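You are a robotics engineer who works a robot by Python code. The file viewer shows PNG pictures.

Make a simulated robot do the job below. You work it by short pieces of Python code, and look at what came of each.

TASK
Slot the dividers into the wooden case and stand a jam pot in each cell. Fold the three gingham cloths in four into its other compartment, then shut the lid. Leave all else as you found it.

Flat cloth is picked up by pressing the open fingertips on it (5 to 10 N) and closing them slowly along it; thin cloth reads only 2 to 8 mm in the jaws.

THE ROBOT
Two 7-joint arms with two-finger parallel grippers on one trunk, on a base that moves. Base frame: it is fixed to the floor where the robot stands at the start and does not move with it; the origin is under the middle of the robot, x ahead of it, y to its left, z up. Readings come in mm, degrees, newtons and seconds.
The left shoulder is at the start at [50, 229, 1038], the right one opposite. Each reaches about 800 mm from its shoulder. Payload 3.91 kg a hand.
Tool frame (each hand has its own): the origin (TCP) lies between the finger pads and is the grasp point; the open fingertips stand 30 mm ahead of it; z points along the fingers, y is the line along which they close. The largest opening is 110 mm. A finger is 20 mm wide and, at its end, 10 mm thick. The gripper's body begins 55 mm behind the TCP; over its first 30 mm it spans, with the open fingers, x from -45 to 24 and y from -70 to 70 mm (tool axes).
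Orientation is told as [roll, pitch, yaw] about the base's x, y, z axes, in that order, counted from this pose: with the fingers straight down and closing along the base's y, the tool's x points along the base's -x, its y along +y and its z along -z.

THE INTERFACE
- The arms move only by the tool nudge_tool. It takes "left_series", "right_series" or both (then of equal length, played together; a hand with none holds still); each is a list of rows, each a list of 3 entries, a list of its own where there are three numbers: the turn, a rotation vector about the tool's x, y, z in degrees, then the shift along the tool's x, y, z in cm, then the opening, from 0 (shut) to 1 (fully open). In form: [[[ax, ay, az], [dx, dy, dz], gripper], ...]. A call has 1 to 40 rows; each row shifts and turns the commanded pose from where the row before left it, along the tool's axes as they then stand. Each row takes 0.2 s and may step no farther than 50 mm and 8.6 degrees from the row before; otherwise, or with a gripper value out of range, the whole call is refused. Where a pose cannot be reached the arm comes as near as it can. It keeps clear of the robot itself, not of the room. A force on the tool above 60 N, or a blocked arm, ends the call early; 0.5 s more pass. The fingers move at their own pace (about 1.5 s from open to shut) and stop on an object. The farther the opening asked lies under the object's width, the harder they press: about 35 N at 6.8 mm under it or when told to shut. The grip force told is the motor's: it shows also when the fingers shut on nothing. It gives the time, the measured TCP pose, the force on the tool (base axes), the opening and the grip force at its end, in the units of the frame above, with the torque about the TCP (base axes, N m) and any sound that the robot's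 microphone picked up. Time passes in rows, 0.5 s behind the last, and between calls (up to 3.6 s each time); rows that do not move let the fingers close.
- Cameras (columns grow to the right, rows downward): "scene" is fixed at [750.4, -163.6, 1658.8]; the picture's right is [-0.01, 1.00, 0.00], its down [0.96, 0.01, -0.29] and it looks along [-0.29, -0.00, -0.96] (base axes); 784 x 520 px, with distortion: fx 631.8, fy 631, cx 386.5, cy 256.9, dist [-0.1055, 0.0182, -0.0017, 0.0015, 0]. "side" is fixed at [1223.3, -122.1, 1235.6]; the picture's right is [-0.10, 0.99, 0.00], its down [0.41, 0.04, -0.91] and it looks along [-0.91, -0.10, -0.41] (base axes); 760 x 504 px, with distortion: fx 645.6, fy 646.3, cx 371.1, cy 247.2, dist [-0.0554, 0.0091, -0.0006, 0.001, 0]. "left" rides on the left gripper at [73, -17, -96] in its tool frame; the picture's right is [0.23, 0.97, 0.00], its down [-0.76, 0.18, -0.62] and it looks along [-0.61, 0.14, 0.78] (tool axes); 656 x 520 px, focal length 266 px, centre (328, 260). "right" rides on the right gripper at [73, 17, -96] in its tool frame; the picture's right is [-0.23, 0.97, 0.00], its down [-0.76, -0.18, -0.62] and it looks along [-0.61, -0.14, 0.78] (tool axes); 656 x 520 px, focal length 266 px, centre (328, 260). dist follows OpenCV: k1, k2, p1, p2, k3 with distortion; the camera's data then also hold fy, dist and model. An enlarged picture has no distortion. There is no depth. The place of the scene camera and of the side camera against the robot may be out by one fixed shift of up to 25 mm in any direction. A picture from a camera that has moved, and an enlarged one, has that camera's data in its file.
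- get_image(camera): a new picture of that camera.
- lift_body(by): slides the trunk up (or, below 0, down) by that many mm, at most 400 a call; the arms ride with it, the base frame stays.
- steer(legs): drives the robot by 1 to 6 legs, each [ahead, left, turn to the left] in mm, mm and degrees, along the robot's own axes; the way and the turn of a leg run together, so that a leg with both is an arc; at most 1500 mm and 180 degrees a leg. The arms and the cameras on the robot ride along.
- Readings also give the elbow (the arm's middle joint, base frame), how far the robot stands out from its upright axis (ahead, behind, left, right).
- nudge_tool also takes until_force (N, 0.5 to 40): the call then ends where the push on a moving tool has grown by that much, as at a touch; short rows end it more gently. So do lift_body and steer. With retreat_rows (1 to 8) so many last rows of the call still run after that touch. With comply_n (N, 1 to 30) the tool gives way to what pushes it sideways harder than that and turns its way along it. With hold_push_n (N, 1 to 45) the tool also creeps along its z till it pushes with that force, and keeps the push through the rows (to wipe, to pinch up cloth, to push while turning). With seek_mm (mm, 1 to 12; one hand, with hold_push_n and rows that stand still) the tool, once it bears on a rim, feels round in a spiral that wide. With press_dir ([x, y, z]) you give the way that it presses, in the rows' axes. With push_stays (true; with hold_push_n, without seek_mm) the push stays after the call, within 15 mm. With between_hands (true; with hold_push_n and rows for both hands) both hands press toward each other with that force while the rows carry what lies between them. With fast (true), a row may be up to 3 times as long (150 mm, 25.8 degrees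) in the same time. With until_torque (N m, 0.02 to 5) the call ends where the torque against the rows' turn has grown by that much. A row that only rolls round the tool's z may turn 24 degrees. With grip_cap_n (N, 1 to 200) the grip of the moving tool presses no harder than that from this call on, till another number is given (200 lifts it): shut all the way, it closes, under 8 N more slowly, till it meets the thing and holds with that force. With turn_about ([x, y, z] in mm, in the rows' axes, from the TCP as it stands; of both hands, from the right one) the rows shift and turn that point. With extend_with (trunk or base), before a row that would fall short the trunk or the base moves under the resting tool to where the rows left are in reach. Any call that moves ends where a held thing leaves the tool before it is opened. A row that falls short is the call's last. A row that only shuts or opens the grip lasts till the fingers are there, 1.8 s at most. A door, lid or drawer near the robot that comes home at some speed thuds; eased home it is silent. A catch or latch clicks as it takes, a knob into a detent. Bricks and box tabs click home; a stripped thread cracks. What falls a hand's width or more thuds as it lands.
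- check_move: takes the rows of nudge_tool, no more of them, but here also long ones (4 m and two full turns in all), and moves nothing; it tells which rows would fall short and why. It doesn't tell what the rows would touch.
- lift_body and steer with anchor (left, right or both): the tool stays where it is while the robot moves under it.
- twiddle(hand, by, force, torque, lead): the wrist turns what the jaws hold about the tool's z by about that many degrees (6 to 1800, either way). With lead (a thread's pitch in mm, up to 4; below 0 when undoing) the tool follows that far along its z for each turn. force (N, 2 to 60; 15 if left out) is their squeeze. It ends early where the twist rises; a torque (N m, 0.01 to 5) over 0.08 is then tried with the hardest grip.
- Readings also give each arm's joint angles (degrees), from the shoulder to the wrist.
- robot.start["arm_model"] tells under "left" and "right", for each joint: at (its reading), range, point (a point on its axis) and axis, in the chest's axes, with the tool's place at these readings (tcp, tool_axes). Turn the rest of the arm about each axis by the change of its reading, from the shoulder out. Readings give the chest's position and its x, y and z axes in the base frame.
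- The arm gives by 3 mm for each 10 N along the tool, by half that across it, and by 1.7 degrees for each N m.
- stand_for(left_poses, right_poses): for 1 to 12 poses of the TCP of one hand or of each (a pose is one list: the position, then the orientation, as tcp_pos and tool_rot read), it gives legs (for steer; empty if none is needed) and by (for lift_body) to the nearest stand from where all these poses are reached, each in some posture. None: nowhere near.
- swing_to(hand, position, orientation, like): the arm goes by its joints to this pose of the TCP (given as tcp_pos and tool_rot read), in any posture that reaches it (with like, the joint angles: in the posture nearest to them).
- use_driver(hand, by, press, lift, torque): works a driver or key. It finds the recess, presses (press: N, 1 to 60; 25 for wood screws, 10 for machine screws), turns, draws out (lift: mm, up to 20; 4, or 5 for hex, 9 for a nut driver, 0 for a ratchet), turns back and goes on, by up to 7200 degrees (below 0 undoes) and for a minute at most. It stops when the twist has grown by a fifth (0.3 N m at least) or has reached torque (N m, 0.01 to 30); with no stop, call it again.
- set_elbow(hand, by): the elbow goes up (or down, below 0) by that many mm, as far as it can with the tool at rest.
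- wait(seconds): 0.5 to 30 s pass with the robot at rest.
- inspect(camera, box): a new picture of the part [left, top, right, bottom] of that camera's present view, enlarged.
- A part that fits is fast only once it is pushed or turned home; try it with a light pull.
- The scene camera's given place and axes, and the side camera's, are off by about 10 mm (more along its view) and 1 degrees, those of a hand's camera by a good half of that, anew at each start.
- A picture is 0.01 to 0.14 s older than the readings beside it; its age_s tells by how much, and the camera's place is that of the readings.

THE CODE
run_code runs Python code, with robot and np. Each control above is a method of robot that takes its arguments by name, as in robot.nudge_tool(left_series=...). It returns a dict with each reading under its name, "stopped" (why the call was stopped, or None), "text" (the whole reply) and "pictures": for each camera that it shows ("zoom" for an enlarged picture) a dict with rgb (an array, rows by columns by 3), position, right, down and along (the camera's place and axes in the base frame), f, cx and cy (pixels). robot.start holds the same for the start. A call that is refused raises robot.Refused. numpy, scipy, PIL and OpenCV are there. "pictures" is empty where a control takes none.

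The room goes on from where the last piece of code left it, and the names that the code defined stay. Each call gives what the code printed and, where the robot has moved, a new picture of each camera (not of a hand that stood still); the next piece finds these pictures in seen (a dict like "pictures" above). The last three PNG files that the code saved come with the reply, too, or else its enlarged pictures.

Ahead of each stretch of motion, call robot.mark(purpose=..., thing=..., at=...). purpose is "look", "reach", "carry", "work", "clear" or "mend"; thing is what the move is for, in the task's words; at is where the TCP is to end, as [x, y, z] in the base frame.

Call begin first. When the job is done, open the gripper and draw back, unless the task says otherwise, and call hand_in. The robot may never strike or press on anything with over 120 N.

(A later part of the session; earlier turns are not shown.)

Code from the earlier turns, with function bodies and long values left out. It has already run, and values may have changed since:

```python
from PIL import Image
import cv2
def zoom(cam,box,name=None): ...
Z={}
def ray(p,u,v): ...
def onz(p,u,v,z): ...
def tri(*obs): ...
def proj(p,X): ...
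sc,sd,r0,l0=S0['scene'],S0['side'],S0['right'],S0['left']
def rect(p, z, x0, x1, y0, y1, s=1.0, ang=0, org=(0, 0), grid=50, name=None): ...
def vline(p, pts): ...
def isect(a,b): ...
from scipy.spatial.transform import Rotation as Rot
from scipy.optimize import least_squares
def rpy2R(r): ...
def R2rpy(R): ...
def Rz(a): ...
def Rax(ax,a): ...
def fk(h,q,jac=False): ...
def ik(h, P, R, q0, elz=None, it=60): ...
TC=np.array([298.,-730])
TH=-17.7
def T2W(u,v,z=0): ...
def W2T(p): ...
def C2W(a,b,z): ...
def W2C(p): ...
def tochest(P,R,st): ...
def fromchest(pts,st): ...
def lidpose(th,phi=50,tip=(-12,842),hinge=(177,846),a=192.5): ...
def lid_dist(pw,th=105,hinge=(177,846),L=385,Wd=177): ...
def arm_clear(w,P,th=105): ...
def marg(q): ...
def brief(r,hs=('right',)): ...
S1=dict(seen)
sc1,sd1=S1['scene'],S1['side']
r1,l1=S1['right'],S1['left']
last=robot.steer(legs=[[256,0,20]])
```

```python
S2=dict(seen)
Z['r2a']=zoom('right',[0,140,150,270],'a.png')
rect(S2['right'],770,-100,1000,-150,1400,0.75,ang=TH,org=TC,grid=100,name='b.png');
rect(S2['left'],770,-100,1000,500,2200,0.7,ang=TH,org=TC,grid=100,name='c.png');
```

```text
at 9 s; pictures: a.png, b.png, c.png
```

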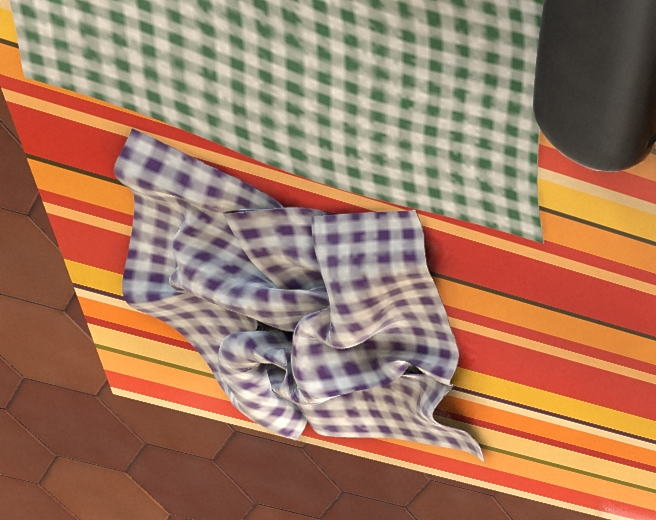

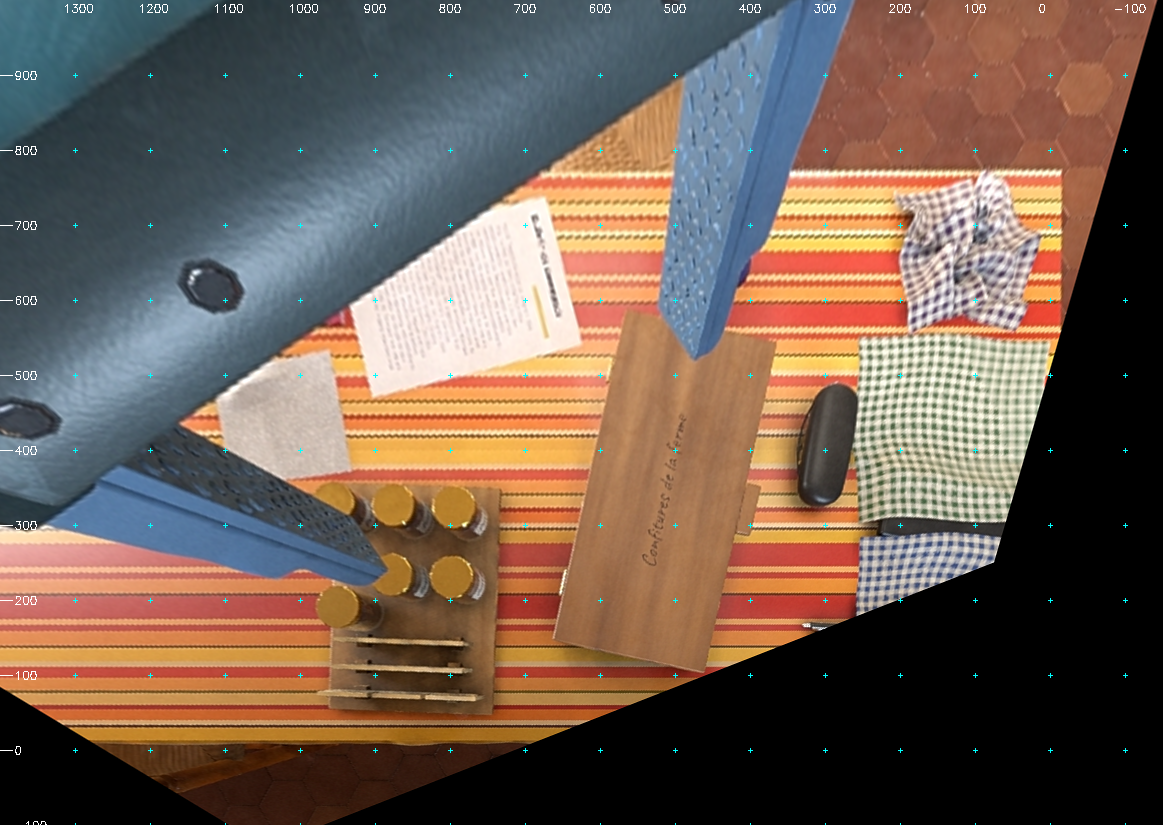

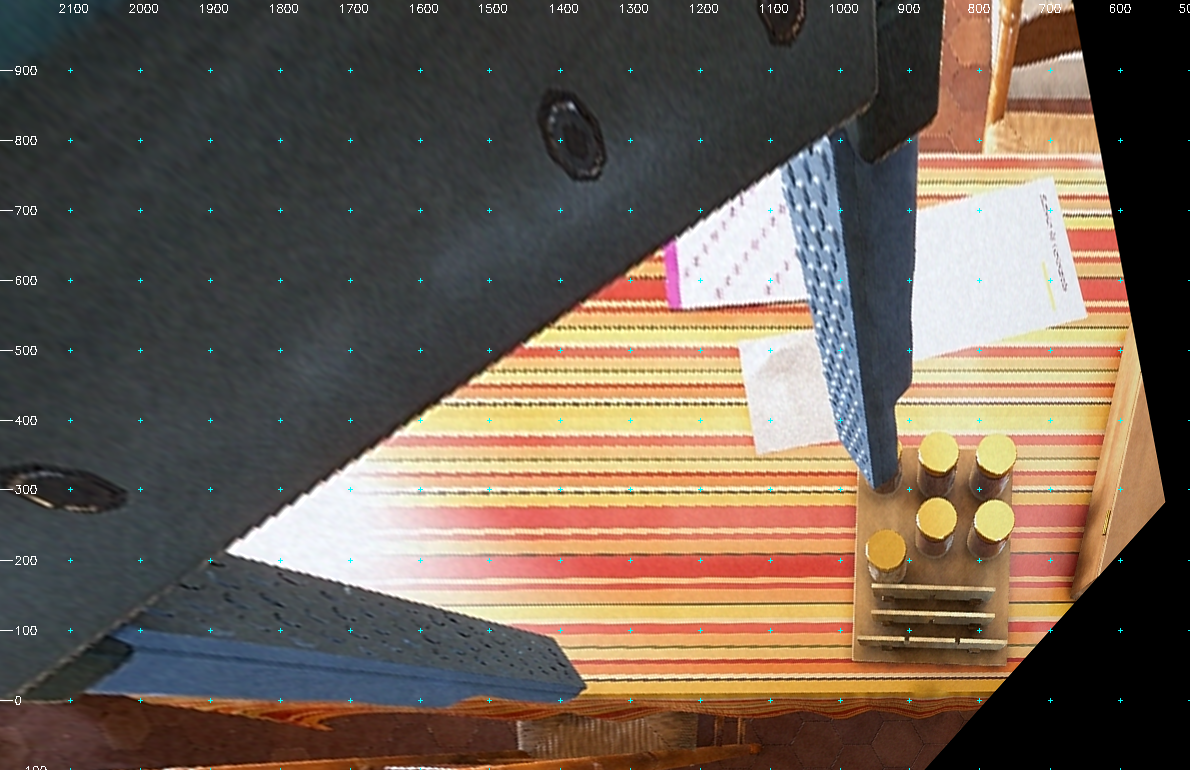

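```python
def pose(r,h): return np.array(r[h+'_tcp_pos'],float),rpy2R(r[h+'_tool_rot'])
P,R=pose(last,'right')
c=S2['right']
print('cam in tool',R.T@(c['position']-P),(R.T@np.array([c['right'],c['down'],c['along']]).T).T.round(4).tolist())
def mark_pts(z,pts,name=None,col=(0,255,0),im=None,size=9):
    im=np.ascontiguousarray(z['rgb'].copy()) if im is None else im
    for u,v in proj(z,pts):
        cv2.drawMarker(im,(int(round(u)),int(round(v))),col,cv2.MARKER_CROSS,size,1)
    if name: Image.fromarray(im).save(name)
    return im
fp=[P+R@[x,y,z] for x in (-10,10) for y in (-55,55) for z in (30,0,-30)]+[P+R@[10,y,30] for y in (-65,65)]
Z['rf1']=zoom('right',[160,200,270,310]);mark_pts(Z['rf1'],fp,'a.png')
Z['rf2']=zoom('right',[410,160,520,270]);mark_pts(Z['rf2'],fp,'b.png')
st=(208.7,30.4,16.9,1217.6)
for phi in (50,60):
    q=last['right_joint angles']
    for th in (0,25,50,75,90,100,110):
        P_,R_=lidpose(th,phi,(-7,846));q,ep,er,pts=ik('right',*tochest(P_,R_,st),q,elz=0)
        w=fromchest(pts,st);print('  ',phi,th,q,round(ep,1),round(er,1),'elbow',W2C(w[3]))
```

```text
cam in tool [ 71.8  17.  -95.3] [[-0.2272, 0.9738, 0.0003], [-0.7623, -0.1777, -0.6223], [-0.606, -0.1416, 0.7827]]
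   50 0 [  77.9   91.1 -129.9   69.5    2.7   53.1 -125. ] 0.0 0.0 elbow [ -14.4 -208.7 1203. ]
   50 25 [  83.5  100.5 -102.    91.4  -65.9   58.   -62.8] 0.0 0.0 elbow [ -46.  -239.5 1217.7]
   50 50 [ 90.1  85.5 -92.   95.2 -90.2  88.1 -33.7] 0.0 0.0 elbow [   9.4 -179.5 1217. ]
   50 75 [ 90.2  59.2 -89.3  80.8 -99.9 114.  -24. ] 0.0 0.0 elbow [  62.4  -48.6 1218.5]
   50 90 [ 101.4   38.9 -116.5   62.9  -89.2  114.   -25.1] 0.1 0.0 elbow [  58.1   56.3 1258.8]
   50 100 [ 100.2   21.9 -134.3   44.4  -78.5  114.   -32.5] 0.1 0.0 elbow [  29.8  140.3 1255.9]
   50 110 [  93.8   14.2 -134.3   33.8  -83.7  114.   -36.8] 9.6 7.9 elbow [   9.9  177.8 1224. ]
   60 0 [  78.    83.6 -145.    61.    28.2   66.4 -140.8] 0.0 0.0 elbow [   6.9 -181.2 1192.1]
   60 25 [  83.4  102.2 -106.    88.2  -50.5   53.7  -77. ] 0.0 0.0 elbow [ -53.8 -245.7 1217.5]
   60 50 [ 83.   90.9 -85.6  96.1 -83.9  79.6 -38.9] 0.0 0.0 elbow [  -8.6 -202.6 1217.3]
   60 75 [ 89.4  65.3 -85.8  85.4 -96.7 107.3 -24.4] 0.0 0.0 elbow [  55.6  -80.7 1217.6]
   60 90 [  98.9   46.8 -104.9   69.9  -92.8  112.1  -23.2] 0.1 0.0 elbow [  64.3   16.4 1247.5]
   60 100 [ 101.2   31.4 -120.9   54.4  -84.8  112.1  -27.2] 0.1 0.0 elbow [  48.    94.8 1260.7]
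   60 110 [  95.4   12.3 -141.3   28.3  -72.2  113.8  -39.5] 0.1 0.0 elbow [   4.8  184.5 1230.5]
at 9 s; pictures: a.png, b.png
```

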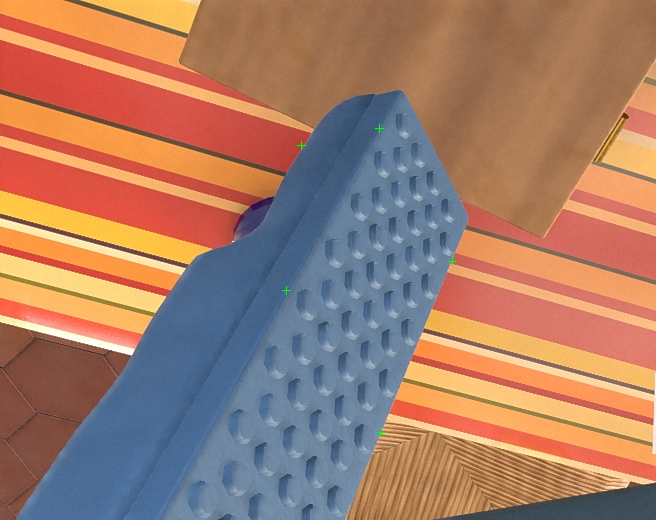

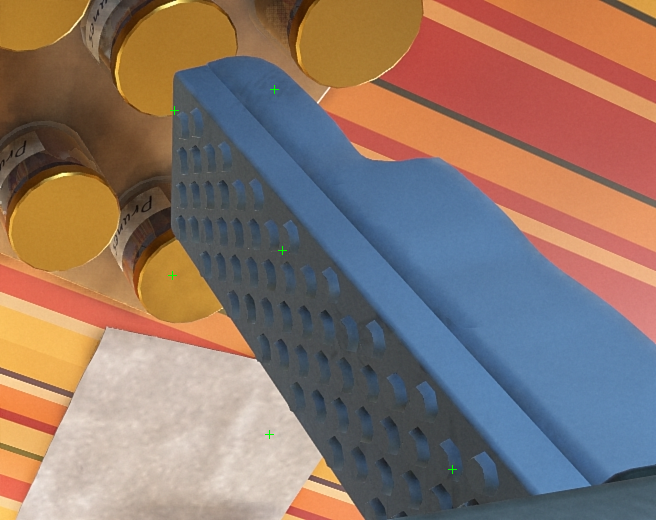

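```python
VIEWS={}  # name -> dict(cam, told camera, tool pose, group)
def regview(name,z,cam,r=None,grp=None):
    v=dict(z=z,cam=cam,grp=grp)
    if cam in('left','right'): v['P'],v['R']=pose(r,cam)
    VIEWS[name]=v;Z[name]=z
def zv(name,cam,box,fn=None,grp=None):
    z=zoom(cam,box,fn);regview(name,z,cam,last,grp or f"{cam}{last['t']}");return z
for n in 'adlmjc': regview(n,Z[n],'scene')
for n in 'befk': regview(n,Z[n],'side')
regview('sc',sc,'scene');regview('sd',sd,'side')
regview('g',Z['g'],'right',robot.start,'right0');regview('r0',r0,'right',robot.start,'right0')
for n in 'hi': regview(n,Z[n],'left',robot.start,'left0')
for n in ('rf1','rf2','r2a'): regview(n,Z[n],'right',last,f"right{last['t']}")
zv('r2b','right',[130,0,380,200],'a.png')
zv('r2c','right',[345,35,535,205],'b.png')
zv('l2a','left',[110,0,330,200],'c.png')
print(type(Z['l1a']['position']))
```

```text
<class 'numpy.ndarray'>
at 9 s; pictures: a.png, b.png, c.png
```

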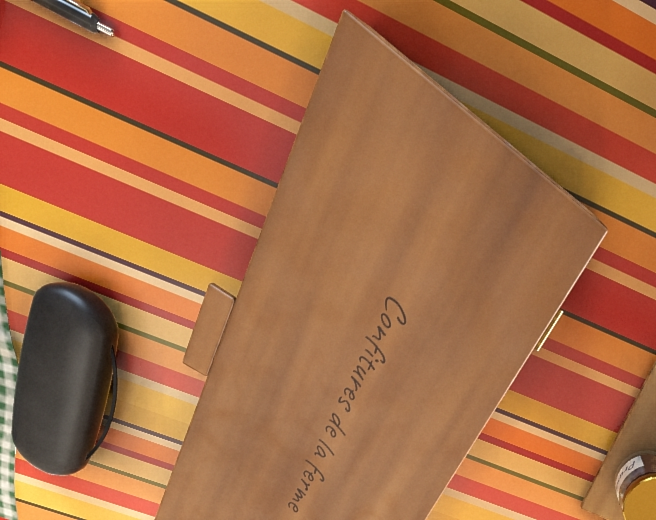

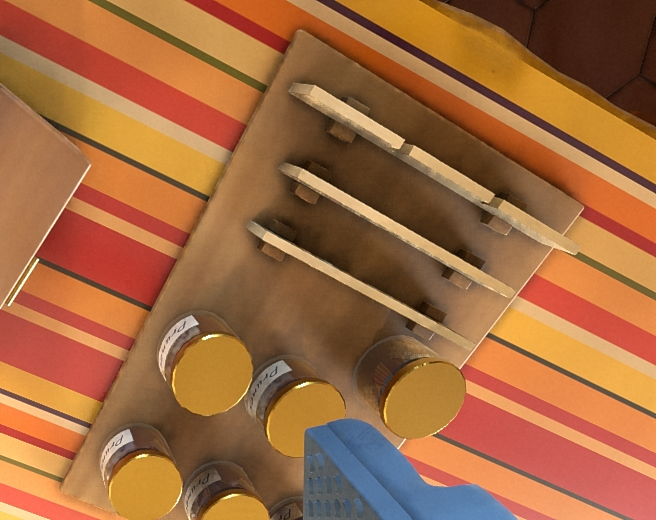

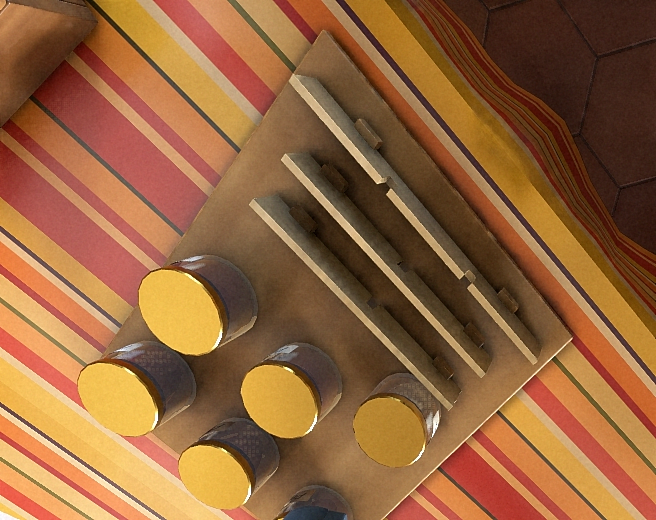

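```python
zv('lf1','left',[150,180,260,290],'a.png')
zv('lf2','left',[395,225,505,335],'b.png')
zv('l2b','left',[0,0,200,200],'c.png')
```

```text
at 9 s; pictures: a.png, b.png, c.png
```

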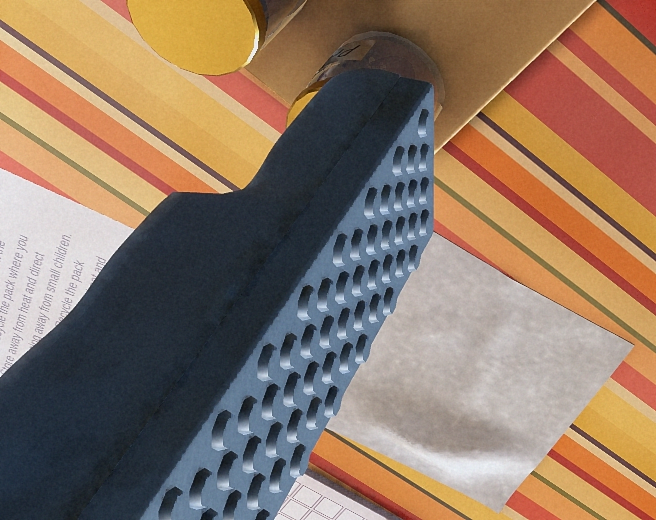

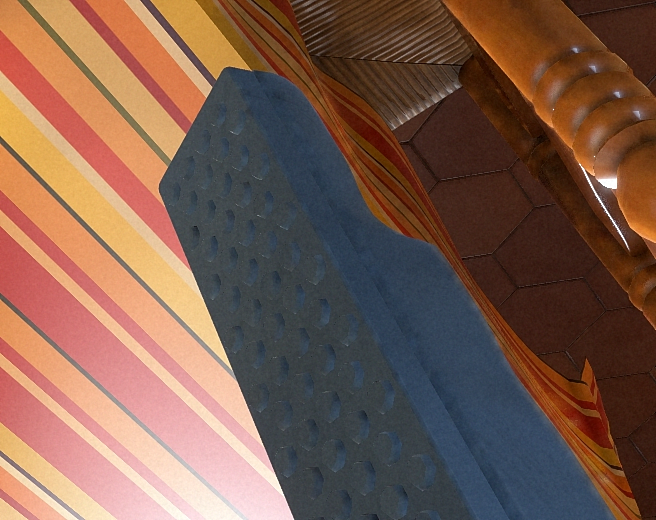

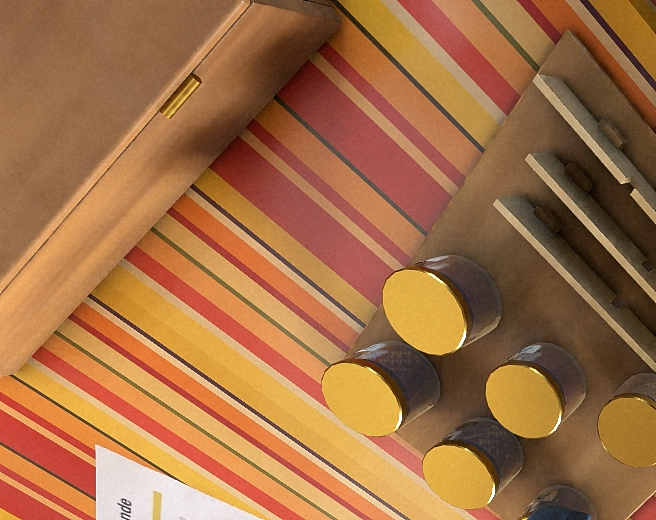

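```python
r_s1={'right_tcp_pos':[363.7,-358.5,1262.4],'right_tool_rot':[0.1,0,0],'left_tcp_pos':[415.1,37.0,1233.4],'left_tool_rot':[0.3,0,0.4]}
regview('r1a',Z['r1a'],'right',r_s1,'right0');regview('l1a',Z['l1a'],'left',r_s1,'left0');regview('l1b',Z['l1b'],'left',r_s1,'left0')
OBS={
'cNF':dict(m=(220,46),f=(384,74),r2b=(345,10),l1a=(279,33),h=(47,78)),
'cNB':dict(m=(547,243),f=(621,167),r2b=(606,231),r2c=(90,166)),
'cFF':dict(rf1=(180,64),l1a=(149,335)),
'tabN':dict(d=(645,385),e=(404,229),r2b=(212,283),l1a=(190,172)),
'tabF':dict(d=(574,488),e=(307,278),r2b=(182,363),l1a=(171,219)),
'pen':dict(d=(598,176),e=(404,219),r2b=(113,33),g=(552,271),r1a=(504,235)),
'bNL':dict(a=(105,59),b=(163,187),r2c=(299,29),l2a=(324,30),i=(231,85),l1b=(324,46)),
'bNR':dict(a=(658,262),b=(629,307),r2c=(584,207),l2a=(573,339),i=(571,270),l1b=(546,179)),
'bFL':dict(l=(44,464),r2c=(61,491),l1b=(185,298)),
'p1':dict(l=(246,184),b=(156,305),r2c=(212,372),l2a=(181,309),l1b=(260,263),i=(136,405)),
'p2':dict(l=(421,251),b=(343,363),r2c=(305,417),l2a=(279,401),l1b=(336,298)),
'p3':dict(l=(602,209),b=(528,347),r2c=(424,398),l2a=(389,431),l1b=(420,297)),
'p4':dict(l=(179,391),b=(93,447),r2c=(145,486),l2a=(116,398),l1b=(222,325)),
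'p5':dict(l=(357,463),l2a=(214,477),l1b=(294,356)),
'blNL':dict(g=(453,105),r1a=(427,85),e=(447,110),c=(281,97)),
'blNR':dict(g=(68,66),r1a=(121,50),e=(197,43),c=(97,33)),
'blFL':dict(d=(384,333),e=(161,294),g=(474,368),r1a=(434,327)),
'grNL':dict(d=(368,367),r1a=(437,339),g=(477,379)),
'hinge':dict(m=(476,377),f=(554,239),r2b=(550,331),l2b=(182,96)),
}
TOOLOBS=[('rf1',(10,-55,30),(402,91)),('rf1',(-10,-55,30),(467,217)),('rf2',(10,55,30),(174,73)),('rf2',(-10,55,30),(172,226)),
         ('lf1',(10,-55,30),(433,84)),('lf1',(-10,-55,30),(434,236)),('lf2',(10,55,30),(225,67)),('lf2',(-10,55,30),(159,191))]
CAMS=['scene','side','right','left'];CAL={c:np.zeros(6) for c in CAMS};GOFF={}
def corr(z,cam,cal=None,g=None,P=None):
    cal=CAL[cam] if cal is None else cal
    A=np.array([z['right'],z['down'],z['along']],float).T
    U,_,Vt=np.linalg.svd(A);A=U@Vt
    pos=np.array(z['position'],float)+A@cal[3:];A=A@Rot.from_rotvec(np.radians(cal[:3])).as_matrix()
    if g is not None:
        Rg=Rot.from_rotvec(np.radians(g[:3])).as_matrix();pos=P+Rg@(pos-P)+g[3:];A=Rg@A
    o=dict(z);o.update(position=pos,right=A[:,0],down=A[:,1],along=A[:,2]);return o
def cv(name):
    v=VIEWS[name];return corr(v['z'],v['cam'],None,GOFF.get(v['grp']),v.get('P'))
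def BA(verbose=True,gs=(0.25,2.0)):
    global PTS
    names=[n for n in OBS if len(OBS[n])>1];grps=sorted({VIEWS[v]['grp'] for n in names for v in OBS[n] if VIEWS[v]['grp']})
    X0=[tri(*[(cv(v),*uv) for v,uv in OBS[n].items()])[0] for n in names]
    x0=np.r_[np.concatenate([CAL[c] for c in CAMS]),np.concatenate([GOFF.get(g,np.zeros(6)) for g in grps]),np.ravel(X0)]
    used=sorted({v for n in names for v in OBS[n]})
    def un(x):
        return {c:x[6*i:6*i+6] for i,c in enumerate(CAMS)},{g:x[24+6*i:30+6*i] for i,g in enumerate(grps)},x[24+6*len(grps):].reshape(-1,3)
    def res(x,det=False):
        cal,go,X=un(x);out=[];lab=[]
        C={v:corr(VIEWS[v]['z'],VIEWS[v]['cam'],cal[VIEWS[v]['cam']],go.get(VIEWS[v]['grp']),VIEWS[v].get('P')) for v in used}
        for n,Xn in zip(names,X):
            for v,uv in OBS[n].items(): out.append((proj(C[v],Xn)[0]-uv)/1.5);lab.append((n,v))
        for v,pt,uv in TOOLOBS:
            V=VIEWS[v];out.append((proj(corr(V['z'],V['cam'],cal[V['cam']]),V['P']+V['R']@np.array(pt))[0]-uv)/3);lab.append((pt,v))
        if det: return out,lab
        for c in CAMS: out.append(cal[c]/(np.array([1,1,1,12,12,15]) if c in('scene','side') else np.array([.6,.6,.6,4,4,5])))
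        for g in grps: out.append(go[g]/np.array([gs[0]]*3+[gs[1]]*3))
        return np.concatenate(out)
    s=least_squares(res,x0,loss='soft_l1',f_scale=2,x_scale='jac');cal,go,X=un(s.x);CAL.update(cal);GOFF.update(go);PTS=dict(zip(names,X))
    o,lab=res(s.x,True);o=np.array(o)
    if verbose:
        print('rms',np.sqrt((o**2).mean()).round(2),[(l,e.round(1).tolist()) for l,e in zip(lab,o) if np.abs(e).max()>2])
        for c in CAMS: print(c,CAL[c].round(2).tolist())
        for g in grps: print(g,GOFF[g].round(2).tolist())
BA()
for n,X in PTS.items(): print(n,X,W2C(X))
```

```text
rms 0.52 [(((-10, 55, 30), 'rf2'), [-0.2, 2.4])]
scene [-0.16, -0.65, -0.35, 1.77, 8.32, -17.35]
side [-0.5, -0.29, 0.1, -5.31, 8.03, -13.81]
right [0.17, 0.31, 0.13, -2.21, 5.75, -3.2]
left [0.51, -0.23, 0.0, -0.07, -5.41, -2.5]
left0 [0.03, 0.06, -0.04, 0.18, -1.03, 0.53]
left8.8 [-0.01, -0.01, -0.02, 0.07, 0.49, 0.44]
right0 [0.07, 0.11, 0.11, -0.17, 0.05, -1.51]
right8.8 [0.01, 0.02, -0.09, -0.68, 0.52, 0.36]
cNF [ 543.6 -306.7  841.3] [ 12.7  -6.3 841.3]
cNB [ 636.1 -149.3  841.8] [ 15.  176.2 841.8]
cFF [ 891.5 -508.4  839.6] [414.8  -9.2 839.6]
tabN [ 681.8 -407.7  840.2] [182.8 -25.6 840.2]
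tabF [ 732.7 -436.5  843.7] [241.3 -25.4 843.7]
pen [ 556.9 -470.4  760. ] [ 105.4 -141.9  760. ]
bNL [569.4 -27.1 757.4] [-103.4  249.4  757.4]
bNR [645.6 183.7 759.4] [-141.7  470.2  759.4]
bFL [ 862.2 -131.   760.3] [202.4 304.2 760.3]
p1 [746.3 -51.2 824.6] [ 62.2 316.1 824.6]
p2 [771.8  19.  823.8] [ 49.5 389.6 823.8]
p3 [754.   93.7 823.1] [ -3.  445.7 823.1]
p4 [826.9 -80.1 825.1] [146.5 330.9 825.1]
p5 [852.2  -9.9 825.3] [133.7 404.4 825.3]
blNL [ 404.6 -498.4  754.4] [ -13.  -241.7  754.4]
blNR [ 318.5 -745.1  756.3] [  34.4 -498.7  756.3]
blFL [ 648.5 -580.4  760.5] [ 239.5 -192.1  760.5]
grNL [ 667.  -586.4  757.9] [ 258.5 -188.2  757.9]
hinge [ 697.  -180.4  834.5] [ 83.4 179.3 834.5]
at 9 s; pictures: none, as the robot has not moved
```

```python
from scipy.spatial.transform import Slerp
CO=np.array([543.6,-306.7]);CH=-30.2
def stand(r=None):
    r=r or last;c=r['chest position'];return (c[0],c[1],r['robot x, y, heading'][2],c[2])
def ang(R1,R2): return np.degrees(np.linalg.norm(Rot.from_matrix(R1.T@R2).as_rotvec()))
def densify(P0,R0,g0,wps,blend=25):
    # wps: (P,R,grip); corners are rounded
    Ps=[np.array(P0,float)]+[np.array(w[0],float) for w in wps];Rs=[R0]+[w[1] for w in wps];gs=[g0]+[w[2] for w in wps]
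    L=np.array([max(np.linalg.norm(Ps[i+1]-Ps[i]),5.5*ang(Rs[i],Rs[i+1]),1e-3) for i in range(len(wps))]);s=np.r_[0,np.cumsum(L)]
    sl=Slerp(s,Rot.from_matrix(Rs));Pm=np.array(Ps)
    def lin(t): return np.array([np.interp(t,s,Pm[:,k]) for k in range(3)])
    def at(t):
        t=min(max(t,0),s[-1]);p=lin(t)
        for i in range(1,len(wps)):
            b=min(blend,L[i-1]/2,L[i]/2)
            if b>0 and abs(t-s[i])<b:
                u=(t-s[i]+b)/(2*b);p=(1-u)**2*lin(s[i]-b)+2*u*(1-u)*Pm[i]+u*u*lin(s[i]+b)
        return p,sl(t).as_matrix(),float(np.interp(t,s,gs))
    return at,s[-1]
def profile(S,v,n=None,v0=0.45,v1=0.3):
    for N in ([n] if n else range(1,200)):
        w=np.ones(N)
        if N>2: w[0]=v0;w[-1]=v1
        if N>5: w[1]=(1+v0)/2+0.1;w[-2]=(1+v1)/2
        st_=w/w.sum()*S
        if n or st_.max()<=v+1e-9: return np.cumsum(st_)
def to_rows(P0,R0,poses):
    rows=[];P,R=np.array(P0,float),R0
    for p,r,g in poses:
        rows.append([[float(x) for x in np.degrees(Rot.from_matrix(R.T@r).as_rotvec())],[float(x) for x in R.T@(p-P)/10],float(np.clip(g,0,1))]);P,R=p,r
    return rows
GR={'left':1.0,'right':1.0}
def plan(h,wps,v=42,blend=25,n=None,start=None):
    P0,R0=start or pose(last,h)
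    at,S=densify(P0,R0,GR[h],wps,blend);poses=[at(t) for t in profile(S,v,n)]
    return to_rows(P0,R0,poses),poses
def simulate(h,poses,show=True):
    q=last[h+'_joint angles'];st=stand();out=[]
    for p,r,g in poses:
        q,ep,er,pts=ik(h,*tochest(p,r,st),q);out.append((q,ep,er,fromchest(pts,st)))
    if show: print('sim end q',q,'max err',round(max(o[1] for o in out),1),round(max(o[2] for o in out),1),'elbow',out[-1][3][3])
    return out
def go(h,wps,v=42,blend=25,hold=0,check=True,quiet=False,**kw):
    global last
    rows,poses=plan(h,wps,v,blend)
    rows+=[[[0,0,0],[0,0,0],rows[-1][2]]]*hold
    if check:
        t=robot.check_move(**{h+'_series':rows[:40]})['text']
        if 'every row is in reach' not in t: print('NOT MOVED:',t);return None
    for i in range(0,len(rows),40):
        last=robot.nudge_tool(**{h+'_series':rows[i:i+40]},**kw)
        if last['stopped']:break
    GR[h]=wps[-1][2]
    if not quiet: brief(last,(h,))
    return last
def lidpose(th,phi=55,tip=(-25,834),hinge=(185,834),a=198.5):
    A=Rz(CH)[:,0]
    R0=Rax(A,phi)@rpy2R([0,0,CH-90])
    tipw=C2W(a,*tip);H=C2W(a,*hinge)
    Rl=Rax(A,-th);R=Rl@R0;t=H+Rl@(tipw-H)
    return t-30*R[:,2],R
for n in ('tabN','tabF','cNB','cFF','hinge'): print(n,W2C(PTS[n]))
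Pg,Rg=lidpose(0,58,(-8,835))
Ppre=Pg-55*Rg[:,2]
rows,poses=plan('right',[(Ppre+[-10,-15,90],Rg,0.9),(Ppre,Rg,0.85)],blend=45)
print(len(rows),Ppre);simulate('right',poses)
print(robot.check_move(right_series=rows)['text'])
```

```text
tabN [170.2 -17.8 840.2]
tabF [228.7 -17.1 843.7]
cNB [  0.7 182.6 841.8]
cFF [402.1   0.7 839.6]
hinge [ 69.  186.3 834.5]
23 [ 674.9 -475.8  880. ]
sim end q [ 163.2  125.7 -144.4   50.4  -67.8   88.8 -102.1] max err 0.0 0.0 elbow [ 365.7 -431.4 1048.8]
every row is in reach
at 9 s; pictures: scene, side
```

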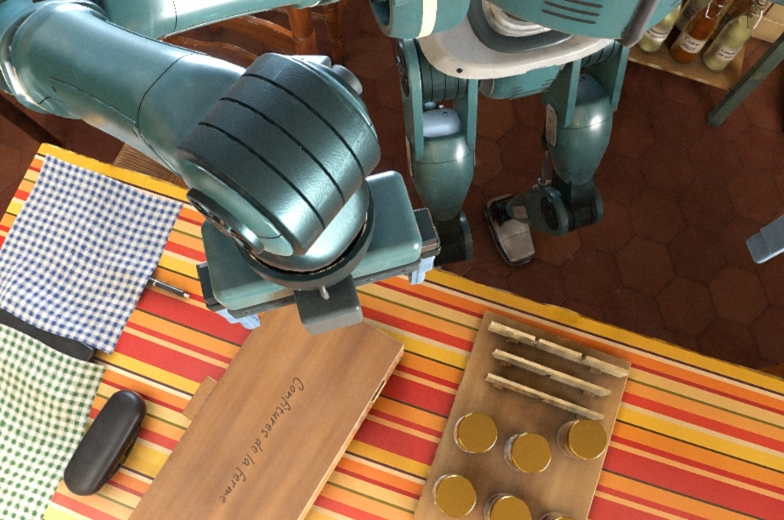

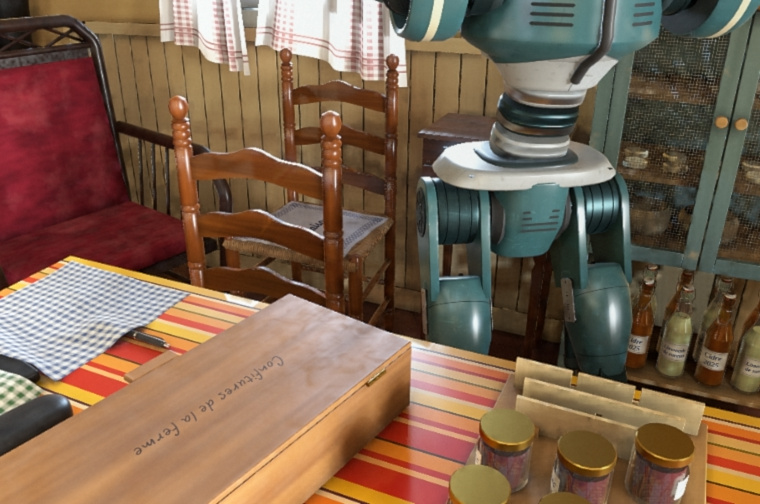

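```python
Pg,Rg=lidpose(0,58,(-8,835),a=200)
Ppre=Pg-45*Rg[:,2]
robot.mark(purpose='reach',thing='the lid of the wooden case',at=[float(x) for x in Pg])
go('right',[(Ppre+[-10,-15,90],Rg,0.85),(Ppre,Rg,0.8)],blend=45,v=45)
print(Ppre,R2rpy(Rg))
```

```text
t=14.0 stopped=None base=[208.7, 30.3, 16.9] chest=[208.7, 30.7, 1217.0] out=[460.0, 300.0, 370.0, 780.0]
 right: P=[680.4, -469.1, 874.5] rot=[0.2, 57.8, -119.9] F=[0.6, -1.4, 0.2] M=[0.07, 0.07, 0.14] w=87.5 g=0.1
   q=[164.4, 125.6, -146.8, 50.4, -67.3, 87.5, -102.2] elbow=[369.1, -430.2, 1047.0] C=[199.9 -71.5 874.5]
  right joints allow a turn about the tool's z of: [270.0, -70.0] | stops so far: 1
[ 680.4 -469.2  874.7] [   0.    58.  -120.2]
at 14 s; pictures: scene, right, side
```

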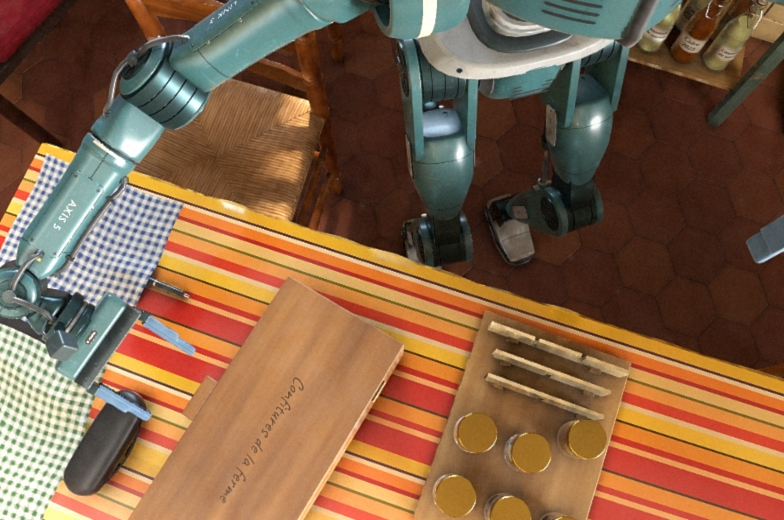

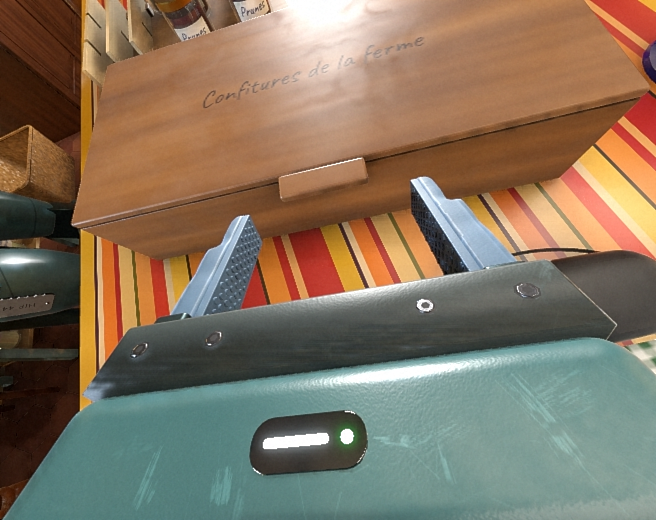

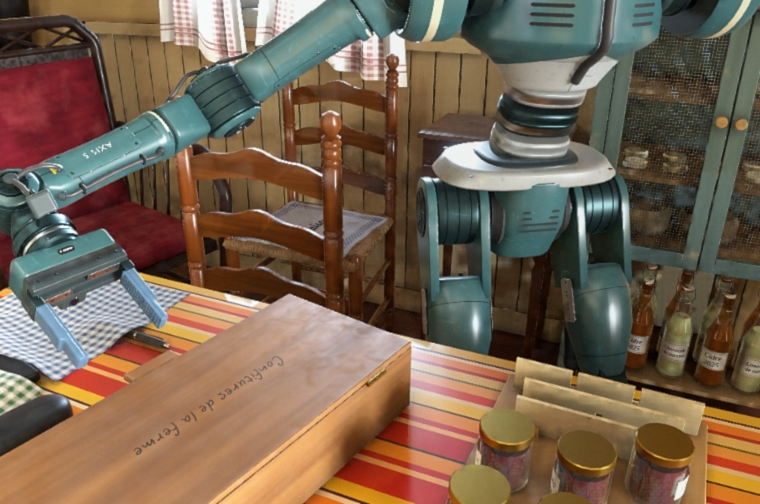

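```python
zv('r3a','right',[230,120,450,260],'a.png')
zv('s3a','scene',[110,300,250,440],'b.png')
zv('d3a','side',[30,280,210,400],'c.png')
zv('r3b','right',[50,40,200,280]);zv('r3c','right',[520,50,656,200])
POSE3=pose(last,'right');W3=last['right_grip_width']
```

```text
at 14 s; pictures: a.png, b.png, c.png
```

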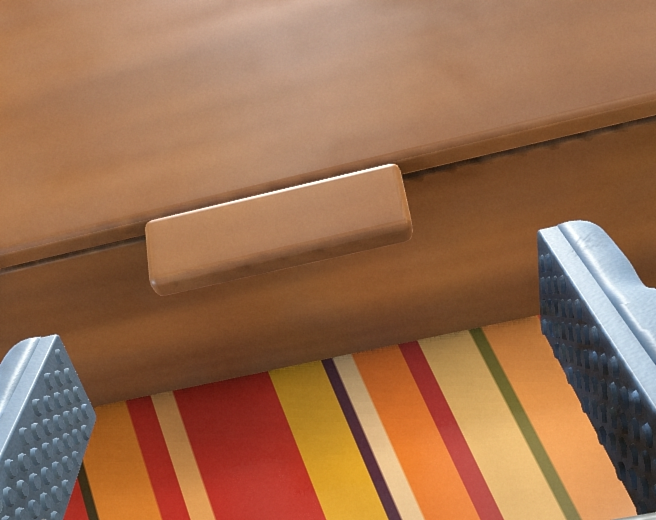

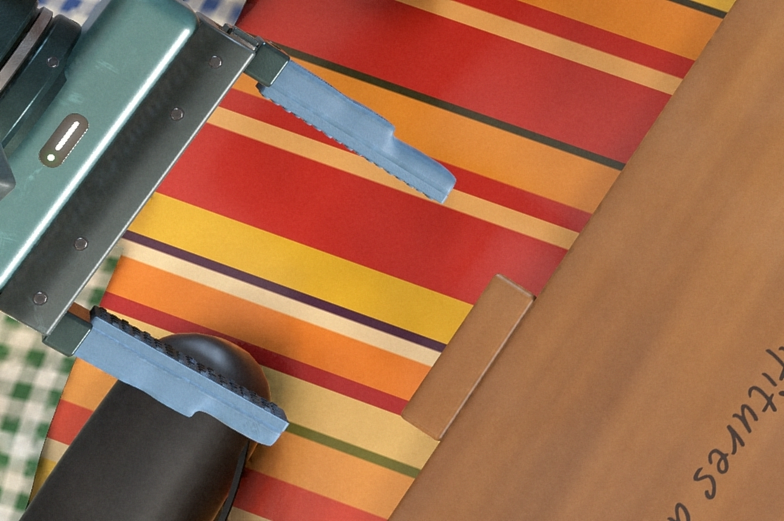

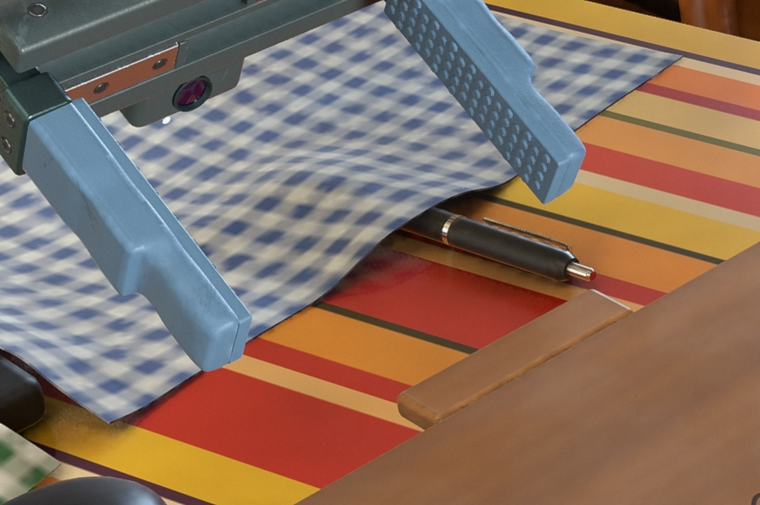

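```python
Image.fromarray(Z['r3b']['rgb']).save('a.png');Image.fromarray(Z['r3c']['rgb']).save('b.png')
P,R=POSE3
fp=[P+R@[x,y,30] for x in (-10,10) for y in (-W3/2,W3/2)]
mark_pts(cv('s3a'),fp,'c.png');print(proj(cv('s3a'),fp),proj(cv('d3a'),fp),proj(cv('r3a'),fp))
```

```text
[[440.2 189.1]
 [294.4 399.2]
 [449.6 197.8]
 [300.8 412.9]] [[552.6 199.5]
 [260.5 350.5]
 [568.7 158. ]
 [272.3 307.9]] [[ 95.3 422. ]
 [536.7 333.7]
 [ 54.8 336.2]
 [532.1 232.4]]
at 14 s; pictures: a.png, b.png, c.png
```

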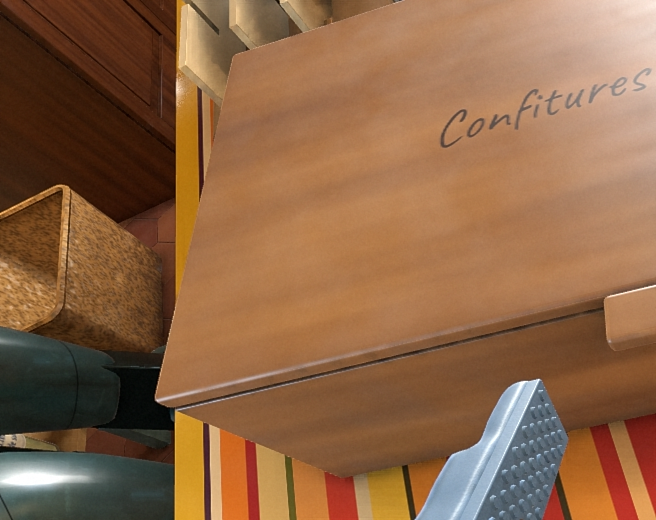

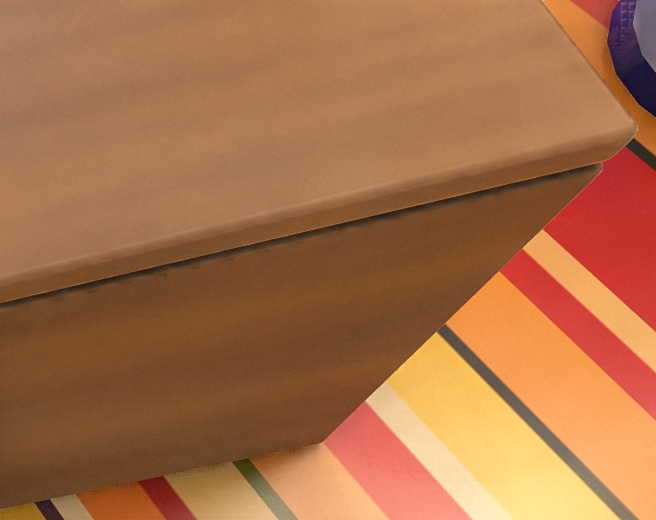

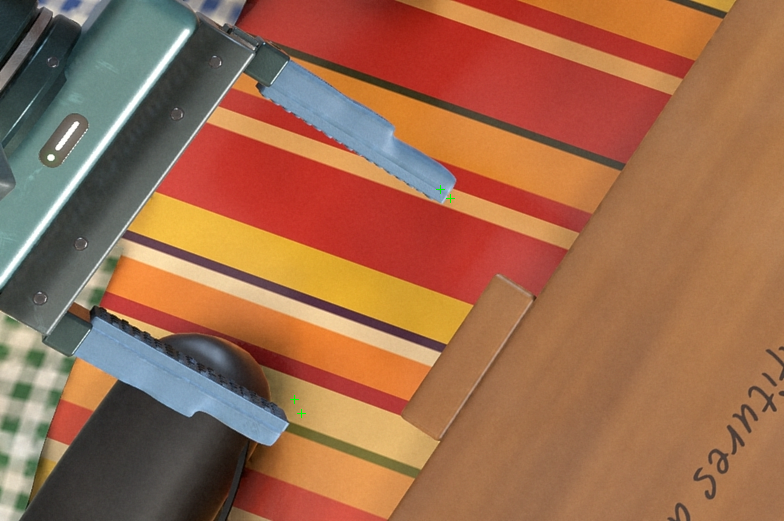

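```python
FOBS=[]
def BA(verbose=True,gs=(0.3,2.5)):
    global PTS
    names=[n for n in OBS if len(OBS[n])>1];grps=sorted({VIEWS[v]['grp'] for n in names for v in OBS[n] if VIEWS[v]['cam'] in('left','right')}|{f[1] for f in FOBS})
    X0=[tri(*[(cv(v),*uv) for v,uv in OBS[n].items()])[0] for n in names]
    x0=np.r_[np.concatenate([CAL[c] for c in CAMS]),np.concatenate([GOFF.get(g,np.zeros(6)) for g in grps]),np.ravel(X0)]
    used=sorted({v for n in names for v in OBS[n]}|{f[0] for f in FOBS})
    def un(x):
        return {c:x[6*i:6*i+6] for i,c in enumerate(CAMS)},{g:x[24+6*i:30+6*i] for i,g in enumerate(grps)},x[24+6*len(grps):].reshape(-1,3)
    def res(x,det=False):
        cal,go_,X=un(x);out=[];lab=[]
        C={v:corr(VIEWS[v]['z'],VIEWS[v]['cam'],cal[VIEWS[v]['cam']],go_.get(VIEWS[v]['grp']),VIEWS[v].get('P')) for v in used}
        for n,Xn in zip(names,X):
            for v,uv in OBS[n].items(): out.append((proj(C[v],Xn)[0]-uv)/1.5);lab.append((n,v))
        for v,pt,uv in TOOLOBS:
            V=VIEWS[v];out.append((proj(corr(V['z'],V['cam'],cal[V['cam']]),V['P']+V['R']@np.array(pt))[0]-uv)/3);lab.append((pt,v))
        for v,g,(P,R),pt,uv in FOBS:
            out.append((proj(C[v],P+go_[g][3:]+Rot.from_rotvec(np.radians(go_[g][:3])).as_matrix()@R@np.array(pt))[0]-uv)/2.5);lab.append((pt,v))
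        if det: return out,lab
        for c in CAMS: out.append(cal[c]/(np.array([1,1,1,12,12,15]) if c in('scene','side') else np.array([.6,.6,.6,4,4,5])))
        for g in grps: out.append(go_[g]/np.array([gs[0]]*3+[gs[1]]*3))
        return np.concatenate(out)
    s=least_squares(res,x0,loss='soft_l1',f_scale=2,x_scale='jac');cal,go_,X=un(s.x);CAL.update(cal);GOFF.update(go_);PTS=dict(zip(names,X))
    o,lab=res(s.x,True);o=np.array(o)
    if verbose:
        print('rms',np.sqrt((o**2).mean()).round(2),[(l,e.round(1).tolist()) for l,e in zip(lab,o) if np.abs(e).max()>2])
        for c in CAMS: print(c,CAL[c].round(2).tolist())
        for g in grps: print(g,GOFF[g].round(2).tolist())
TOOLOBS=[(v,(np.sign(p[0])*9,p[1],p[2]),uv) for v,p,uv in TOOLOBS]
h_=W3/2
TOOLOBS+=[('r3a',(9,-h_,30),(56,335)),('r3a',(-9,-h_,30),(96,415)),('r3a',(9,h_,30),(539,231)),('r3a',(-9,h_,30),(541,322))]
g3=VIEWS['r3a']['grp']
FOBS+=[('s3a',g3,POSE3,(9,-h_,30),(443,204)),('s3a',g3,POSE3,(9,h_,30),(289,423)),('d3a',g3,POSE3,(-9,-h_,30),(544,203)),('d3a',g3,POSE3,(9,-h_,30),(560,163)),('d3a',g3,POSE3,(9,h_,30),(251,316)),('d3a',g3,POSE3,(-9,h_,30),(243,355))]
OBS['tabN'].update(r3a=(151,284),s3a=(498,274),d3a=(591,289));OBS['tabF'].update(r3a=(411,230),s3a=(402,413),d3a=(398,398))
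OBS['tabNr']=dict(r3a=(146,222),s3a=(535,298),d3a=(634,312),r2b=(235,298));OBS['tabFr']=dict(r3a=(398,164),s3a=(439,441),d3a=(437,420),r2b=(207,376))
OBS['cNF'].update(r3b=(156,398));OBS['cNB'].update(r3b=(233,54));OBS['cFF'].update(r3c=(637,126))
OBS['pen'].update(d3a=(595,275))
BA()
for n in ['cNF','cNB','cFF','tabN','tabF','tabNr','tabFr','hinge','pen','bNL','bNR','blNL','blNR','p1','p3']: print(n,PTS[n],W2C(PTS[n]))
def ona(p,u,v,axis,val):
    o,d=ray(p,u,v);oc=W2C(o);dc=Rz(-CH)@d;return oc+dc*(val-oc[axis])/dc[axis]
print('bottom',ona(cv('r3b'),347,477,1,0),ona(cv('r3c'),322,442,1,0),'seam',ona(cv('r3b'),175,409,1,0),ona(cv('r3c'),602,164,1,0))
```

```text
rms 0.62 []
scene [-0.06, -0.54, -0.48, 0.86, 7.43, -12.22]
side [-0.38, -0.36, -0.06, -3.42, 6.88, -6.74]
right [0.39, 0.49, 0.11, -2.91, 6.69, -2.71]
left [0.82, -0.09, 0.05, -0.51, -4.55, -2.02]
left0 [0.05, 0.0, -0.03, 0.88, -2.09, 1.51]
left8.8 [-0.07, -0.01, -0.07, 0.01, -0.33, -0.11]
right0 [0.11, 0.06, 0.18, -0.07, 0.89, -1.68]
right14.0 [0.03, 0.0, -0.01, -0.19, 0.81, 1.86]
right8.8 [0.09, 0.08, -0.12, -1.34, 0.65, -1.58]
cNF [ 542.3 -304.7  843.8] [ -2.1   1.1 843.8]
cNB [ 633.2 -148.5  844.7] [ -2.1 181.8 844.7]
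cFF [ 884.2 -501.1  844.7] [392.2   3.3 844.7]
tabN [ 679.3 -404.7  843.7] [166.6 -16.5 843.7]
tabF [ 729.3 -434.1  843.5] [224.6 -16.7 843.5]
tabNr [ 687.6 -390.2  843.7] [166.5   0.3 843.7]
tabFr [ 738.1 -419.7  844.2] [224.9   0.2 844.2]
hinge [ 693.8 -179.3  837.2] [ 65.7 185.6 837.2]
pen [ 555.  -466.6  762.4] [  90.2 -132.4  762.4]
bNL [566.8 -27.2 761.3] [-120.5  253.2  761.3]
bNR [642.  181.8 763.6] [-160.7  471.7  763.6]
blNL [ 403.9 -495.2  757.4] [ -25.9 -233.1  757.4]
blNR [ 319.3 -739.9  759. ] [  24.1 -487.2  759. ]
p1 [742.4 -51.  827.3] [ 43.2 321.  827.3]
p3 [749.8  92.7 826.3] [-22.7 448.9 826.3]
bottom [  1.   -0.  758.4] [389.3   0.  763.7] seam [ -1.    0.  837.6] [388.1   0.  841.4]
at 14 s; pictures: none, as the robot has not moved
```

```python
CH=-29.9;CO=np.array([542.3,-305.3])
for n in ['cNF','cNB','cFF','tabN','tabF','tabNr','tabFr','hinge']: print(n,W2C(PTS[n]))
HINGE=(184,836);TIP=(-6.5,836.5);ATAB=197.5;PHI=58
Pg,Rg=lidpose(0,PHI,TIP,HINGE,ATAB)
robot.mark(purpose='reach',thing='the lid of the wooden case',at=[float(x) for x in Pg])
go('right',[(Pg,Rg,0.68)],v=12,quiet=True)
last=robot.nudge_tool(right_series=[[[0,0,0],[0,0,0],0.3]],grip_cap_n=12);GR['right']=0.3;brief(last)
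zv('t','right',[230,150,450,300],'a.png');zv('t','scene',[150,330,270,450],'b.png');
```

```text
cNF [ -0.3   0.6 843.8]
cNB [  0.6 181.2 844.7]
cFF [394.    0.7 844.7]
tabN [168.3 -17.9 843.7]
tabF [226.3 -18.5 843.5]
tabNr [168.3  -1.2 843.7]
tabFr [226.8  -1.6 844.2]
hinge [ 68.5 184.7 837.2]
t=17.2 stopped=None base=[208.7, 30.3, 16.9] chest=[208.7, 30.7, 1217.3] out=[460.0, 300.0, 370.0, 750.0]
 right: P=[697.3, -431.8, 852.9] rot=[-0.2, 58.2, -120.1] F=[0.7, -1.5, 0.3] M=[0.04, 0.0, 0.13] w=59.8 g=10.0
   q=[169.6, 131.7, -146.9, 54.4, -75.0, 85.7, -99.3] elbow=[373.1, -407.9, 1019.9] C=[197.4 -32.4 852.9]
  right joints allow a turn about the tool's z of: [270.0, -70.0] | stops so far: 1
at 17 s; pictures: scene, right, side, a.png, b.png
```

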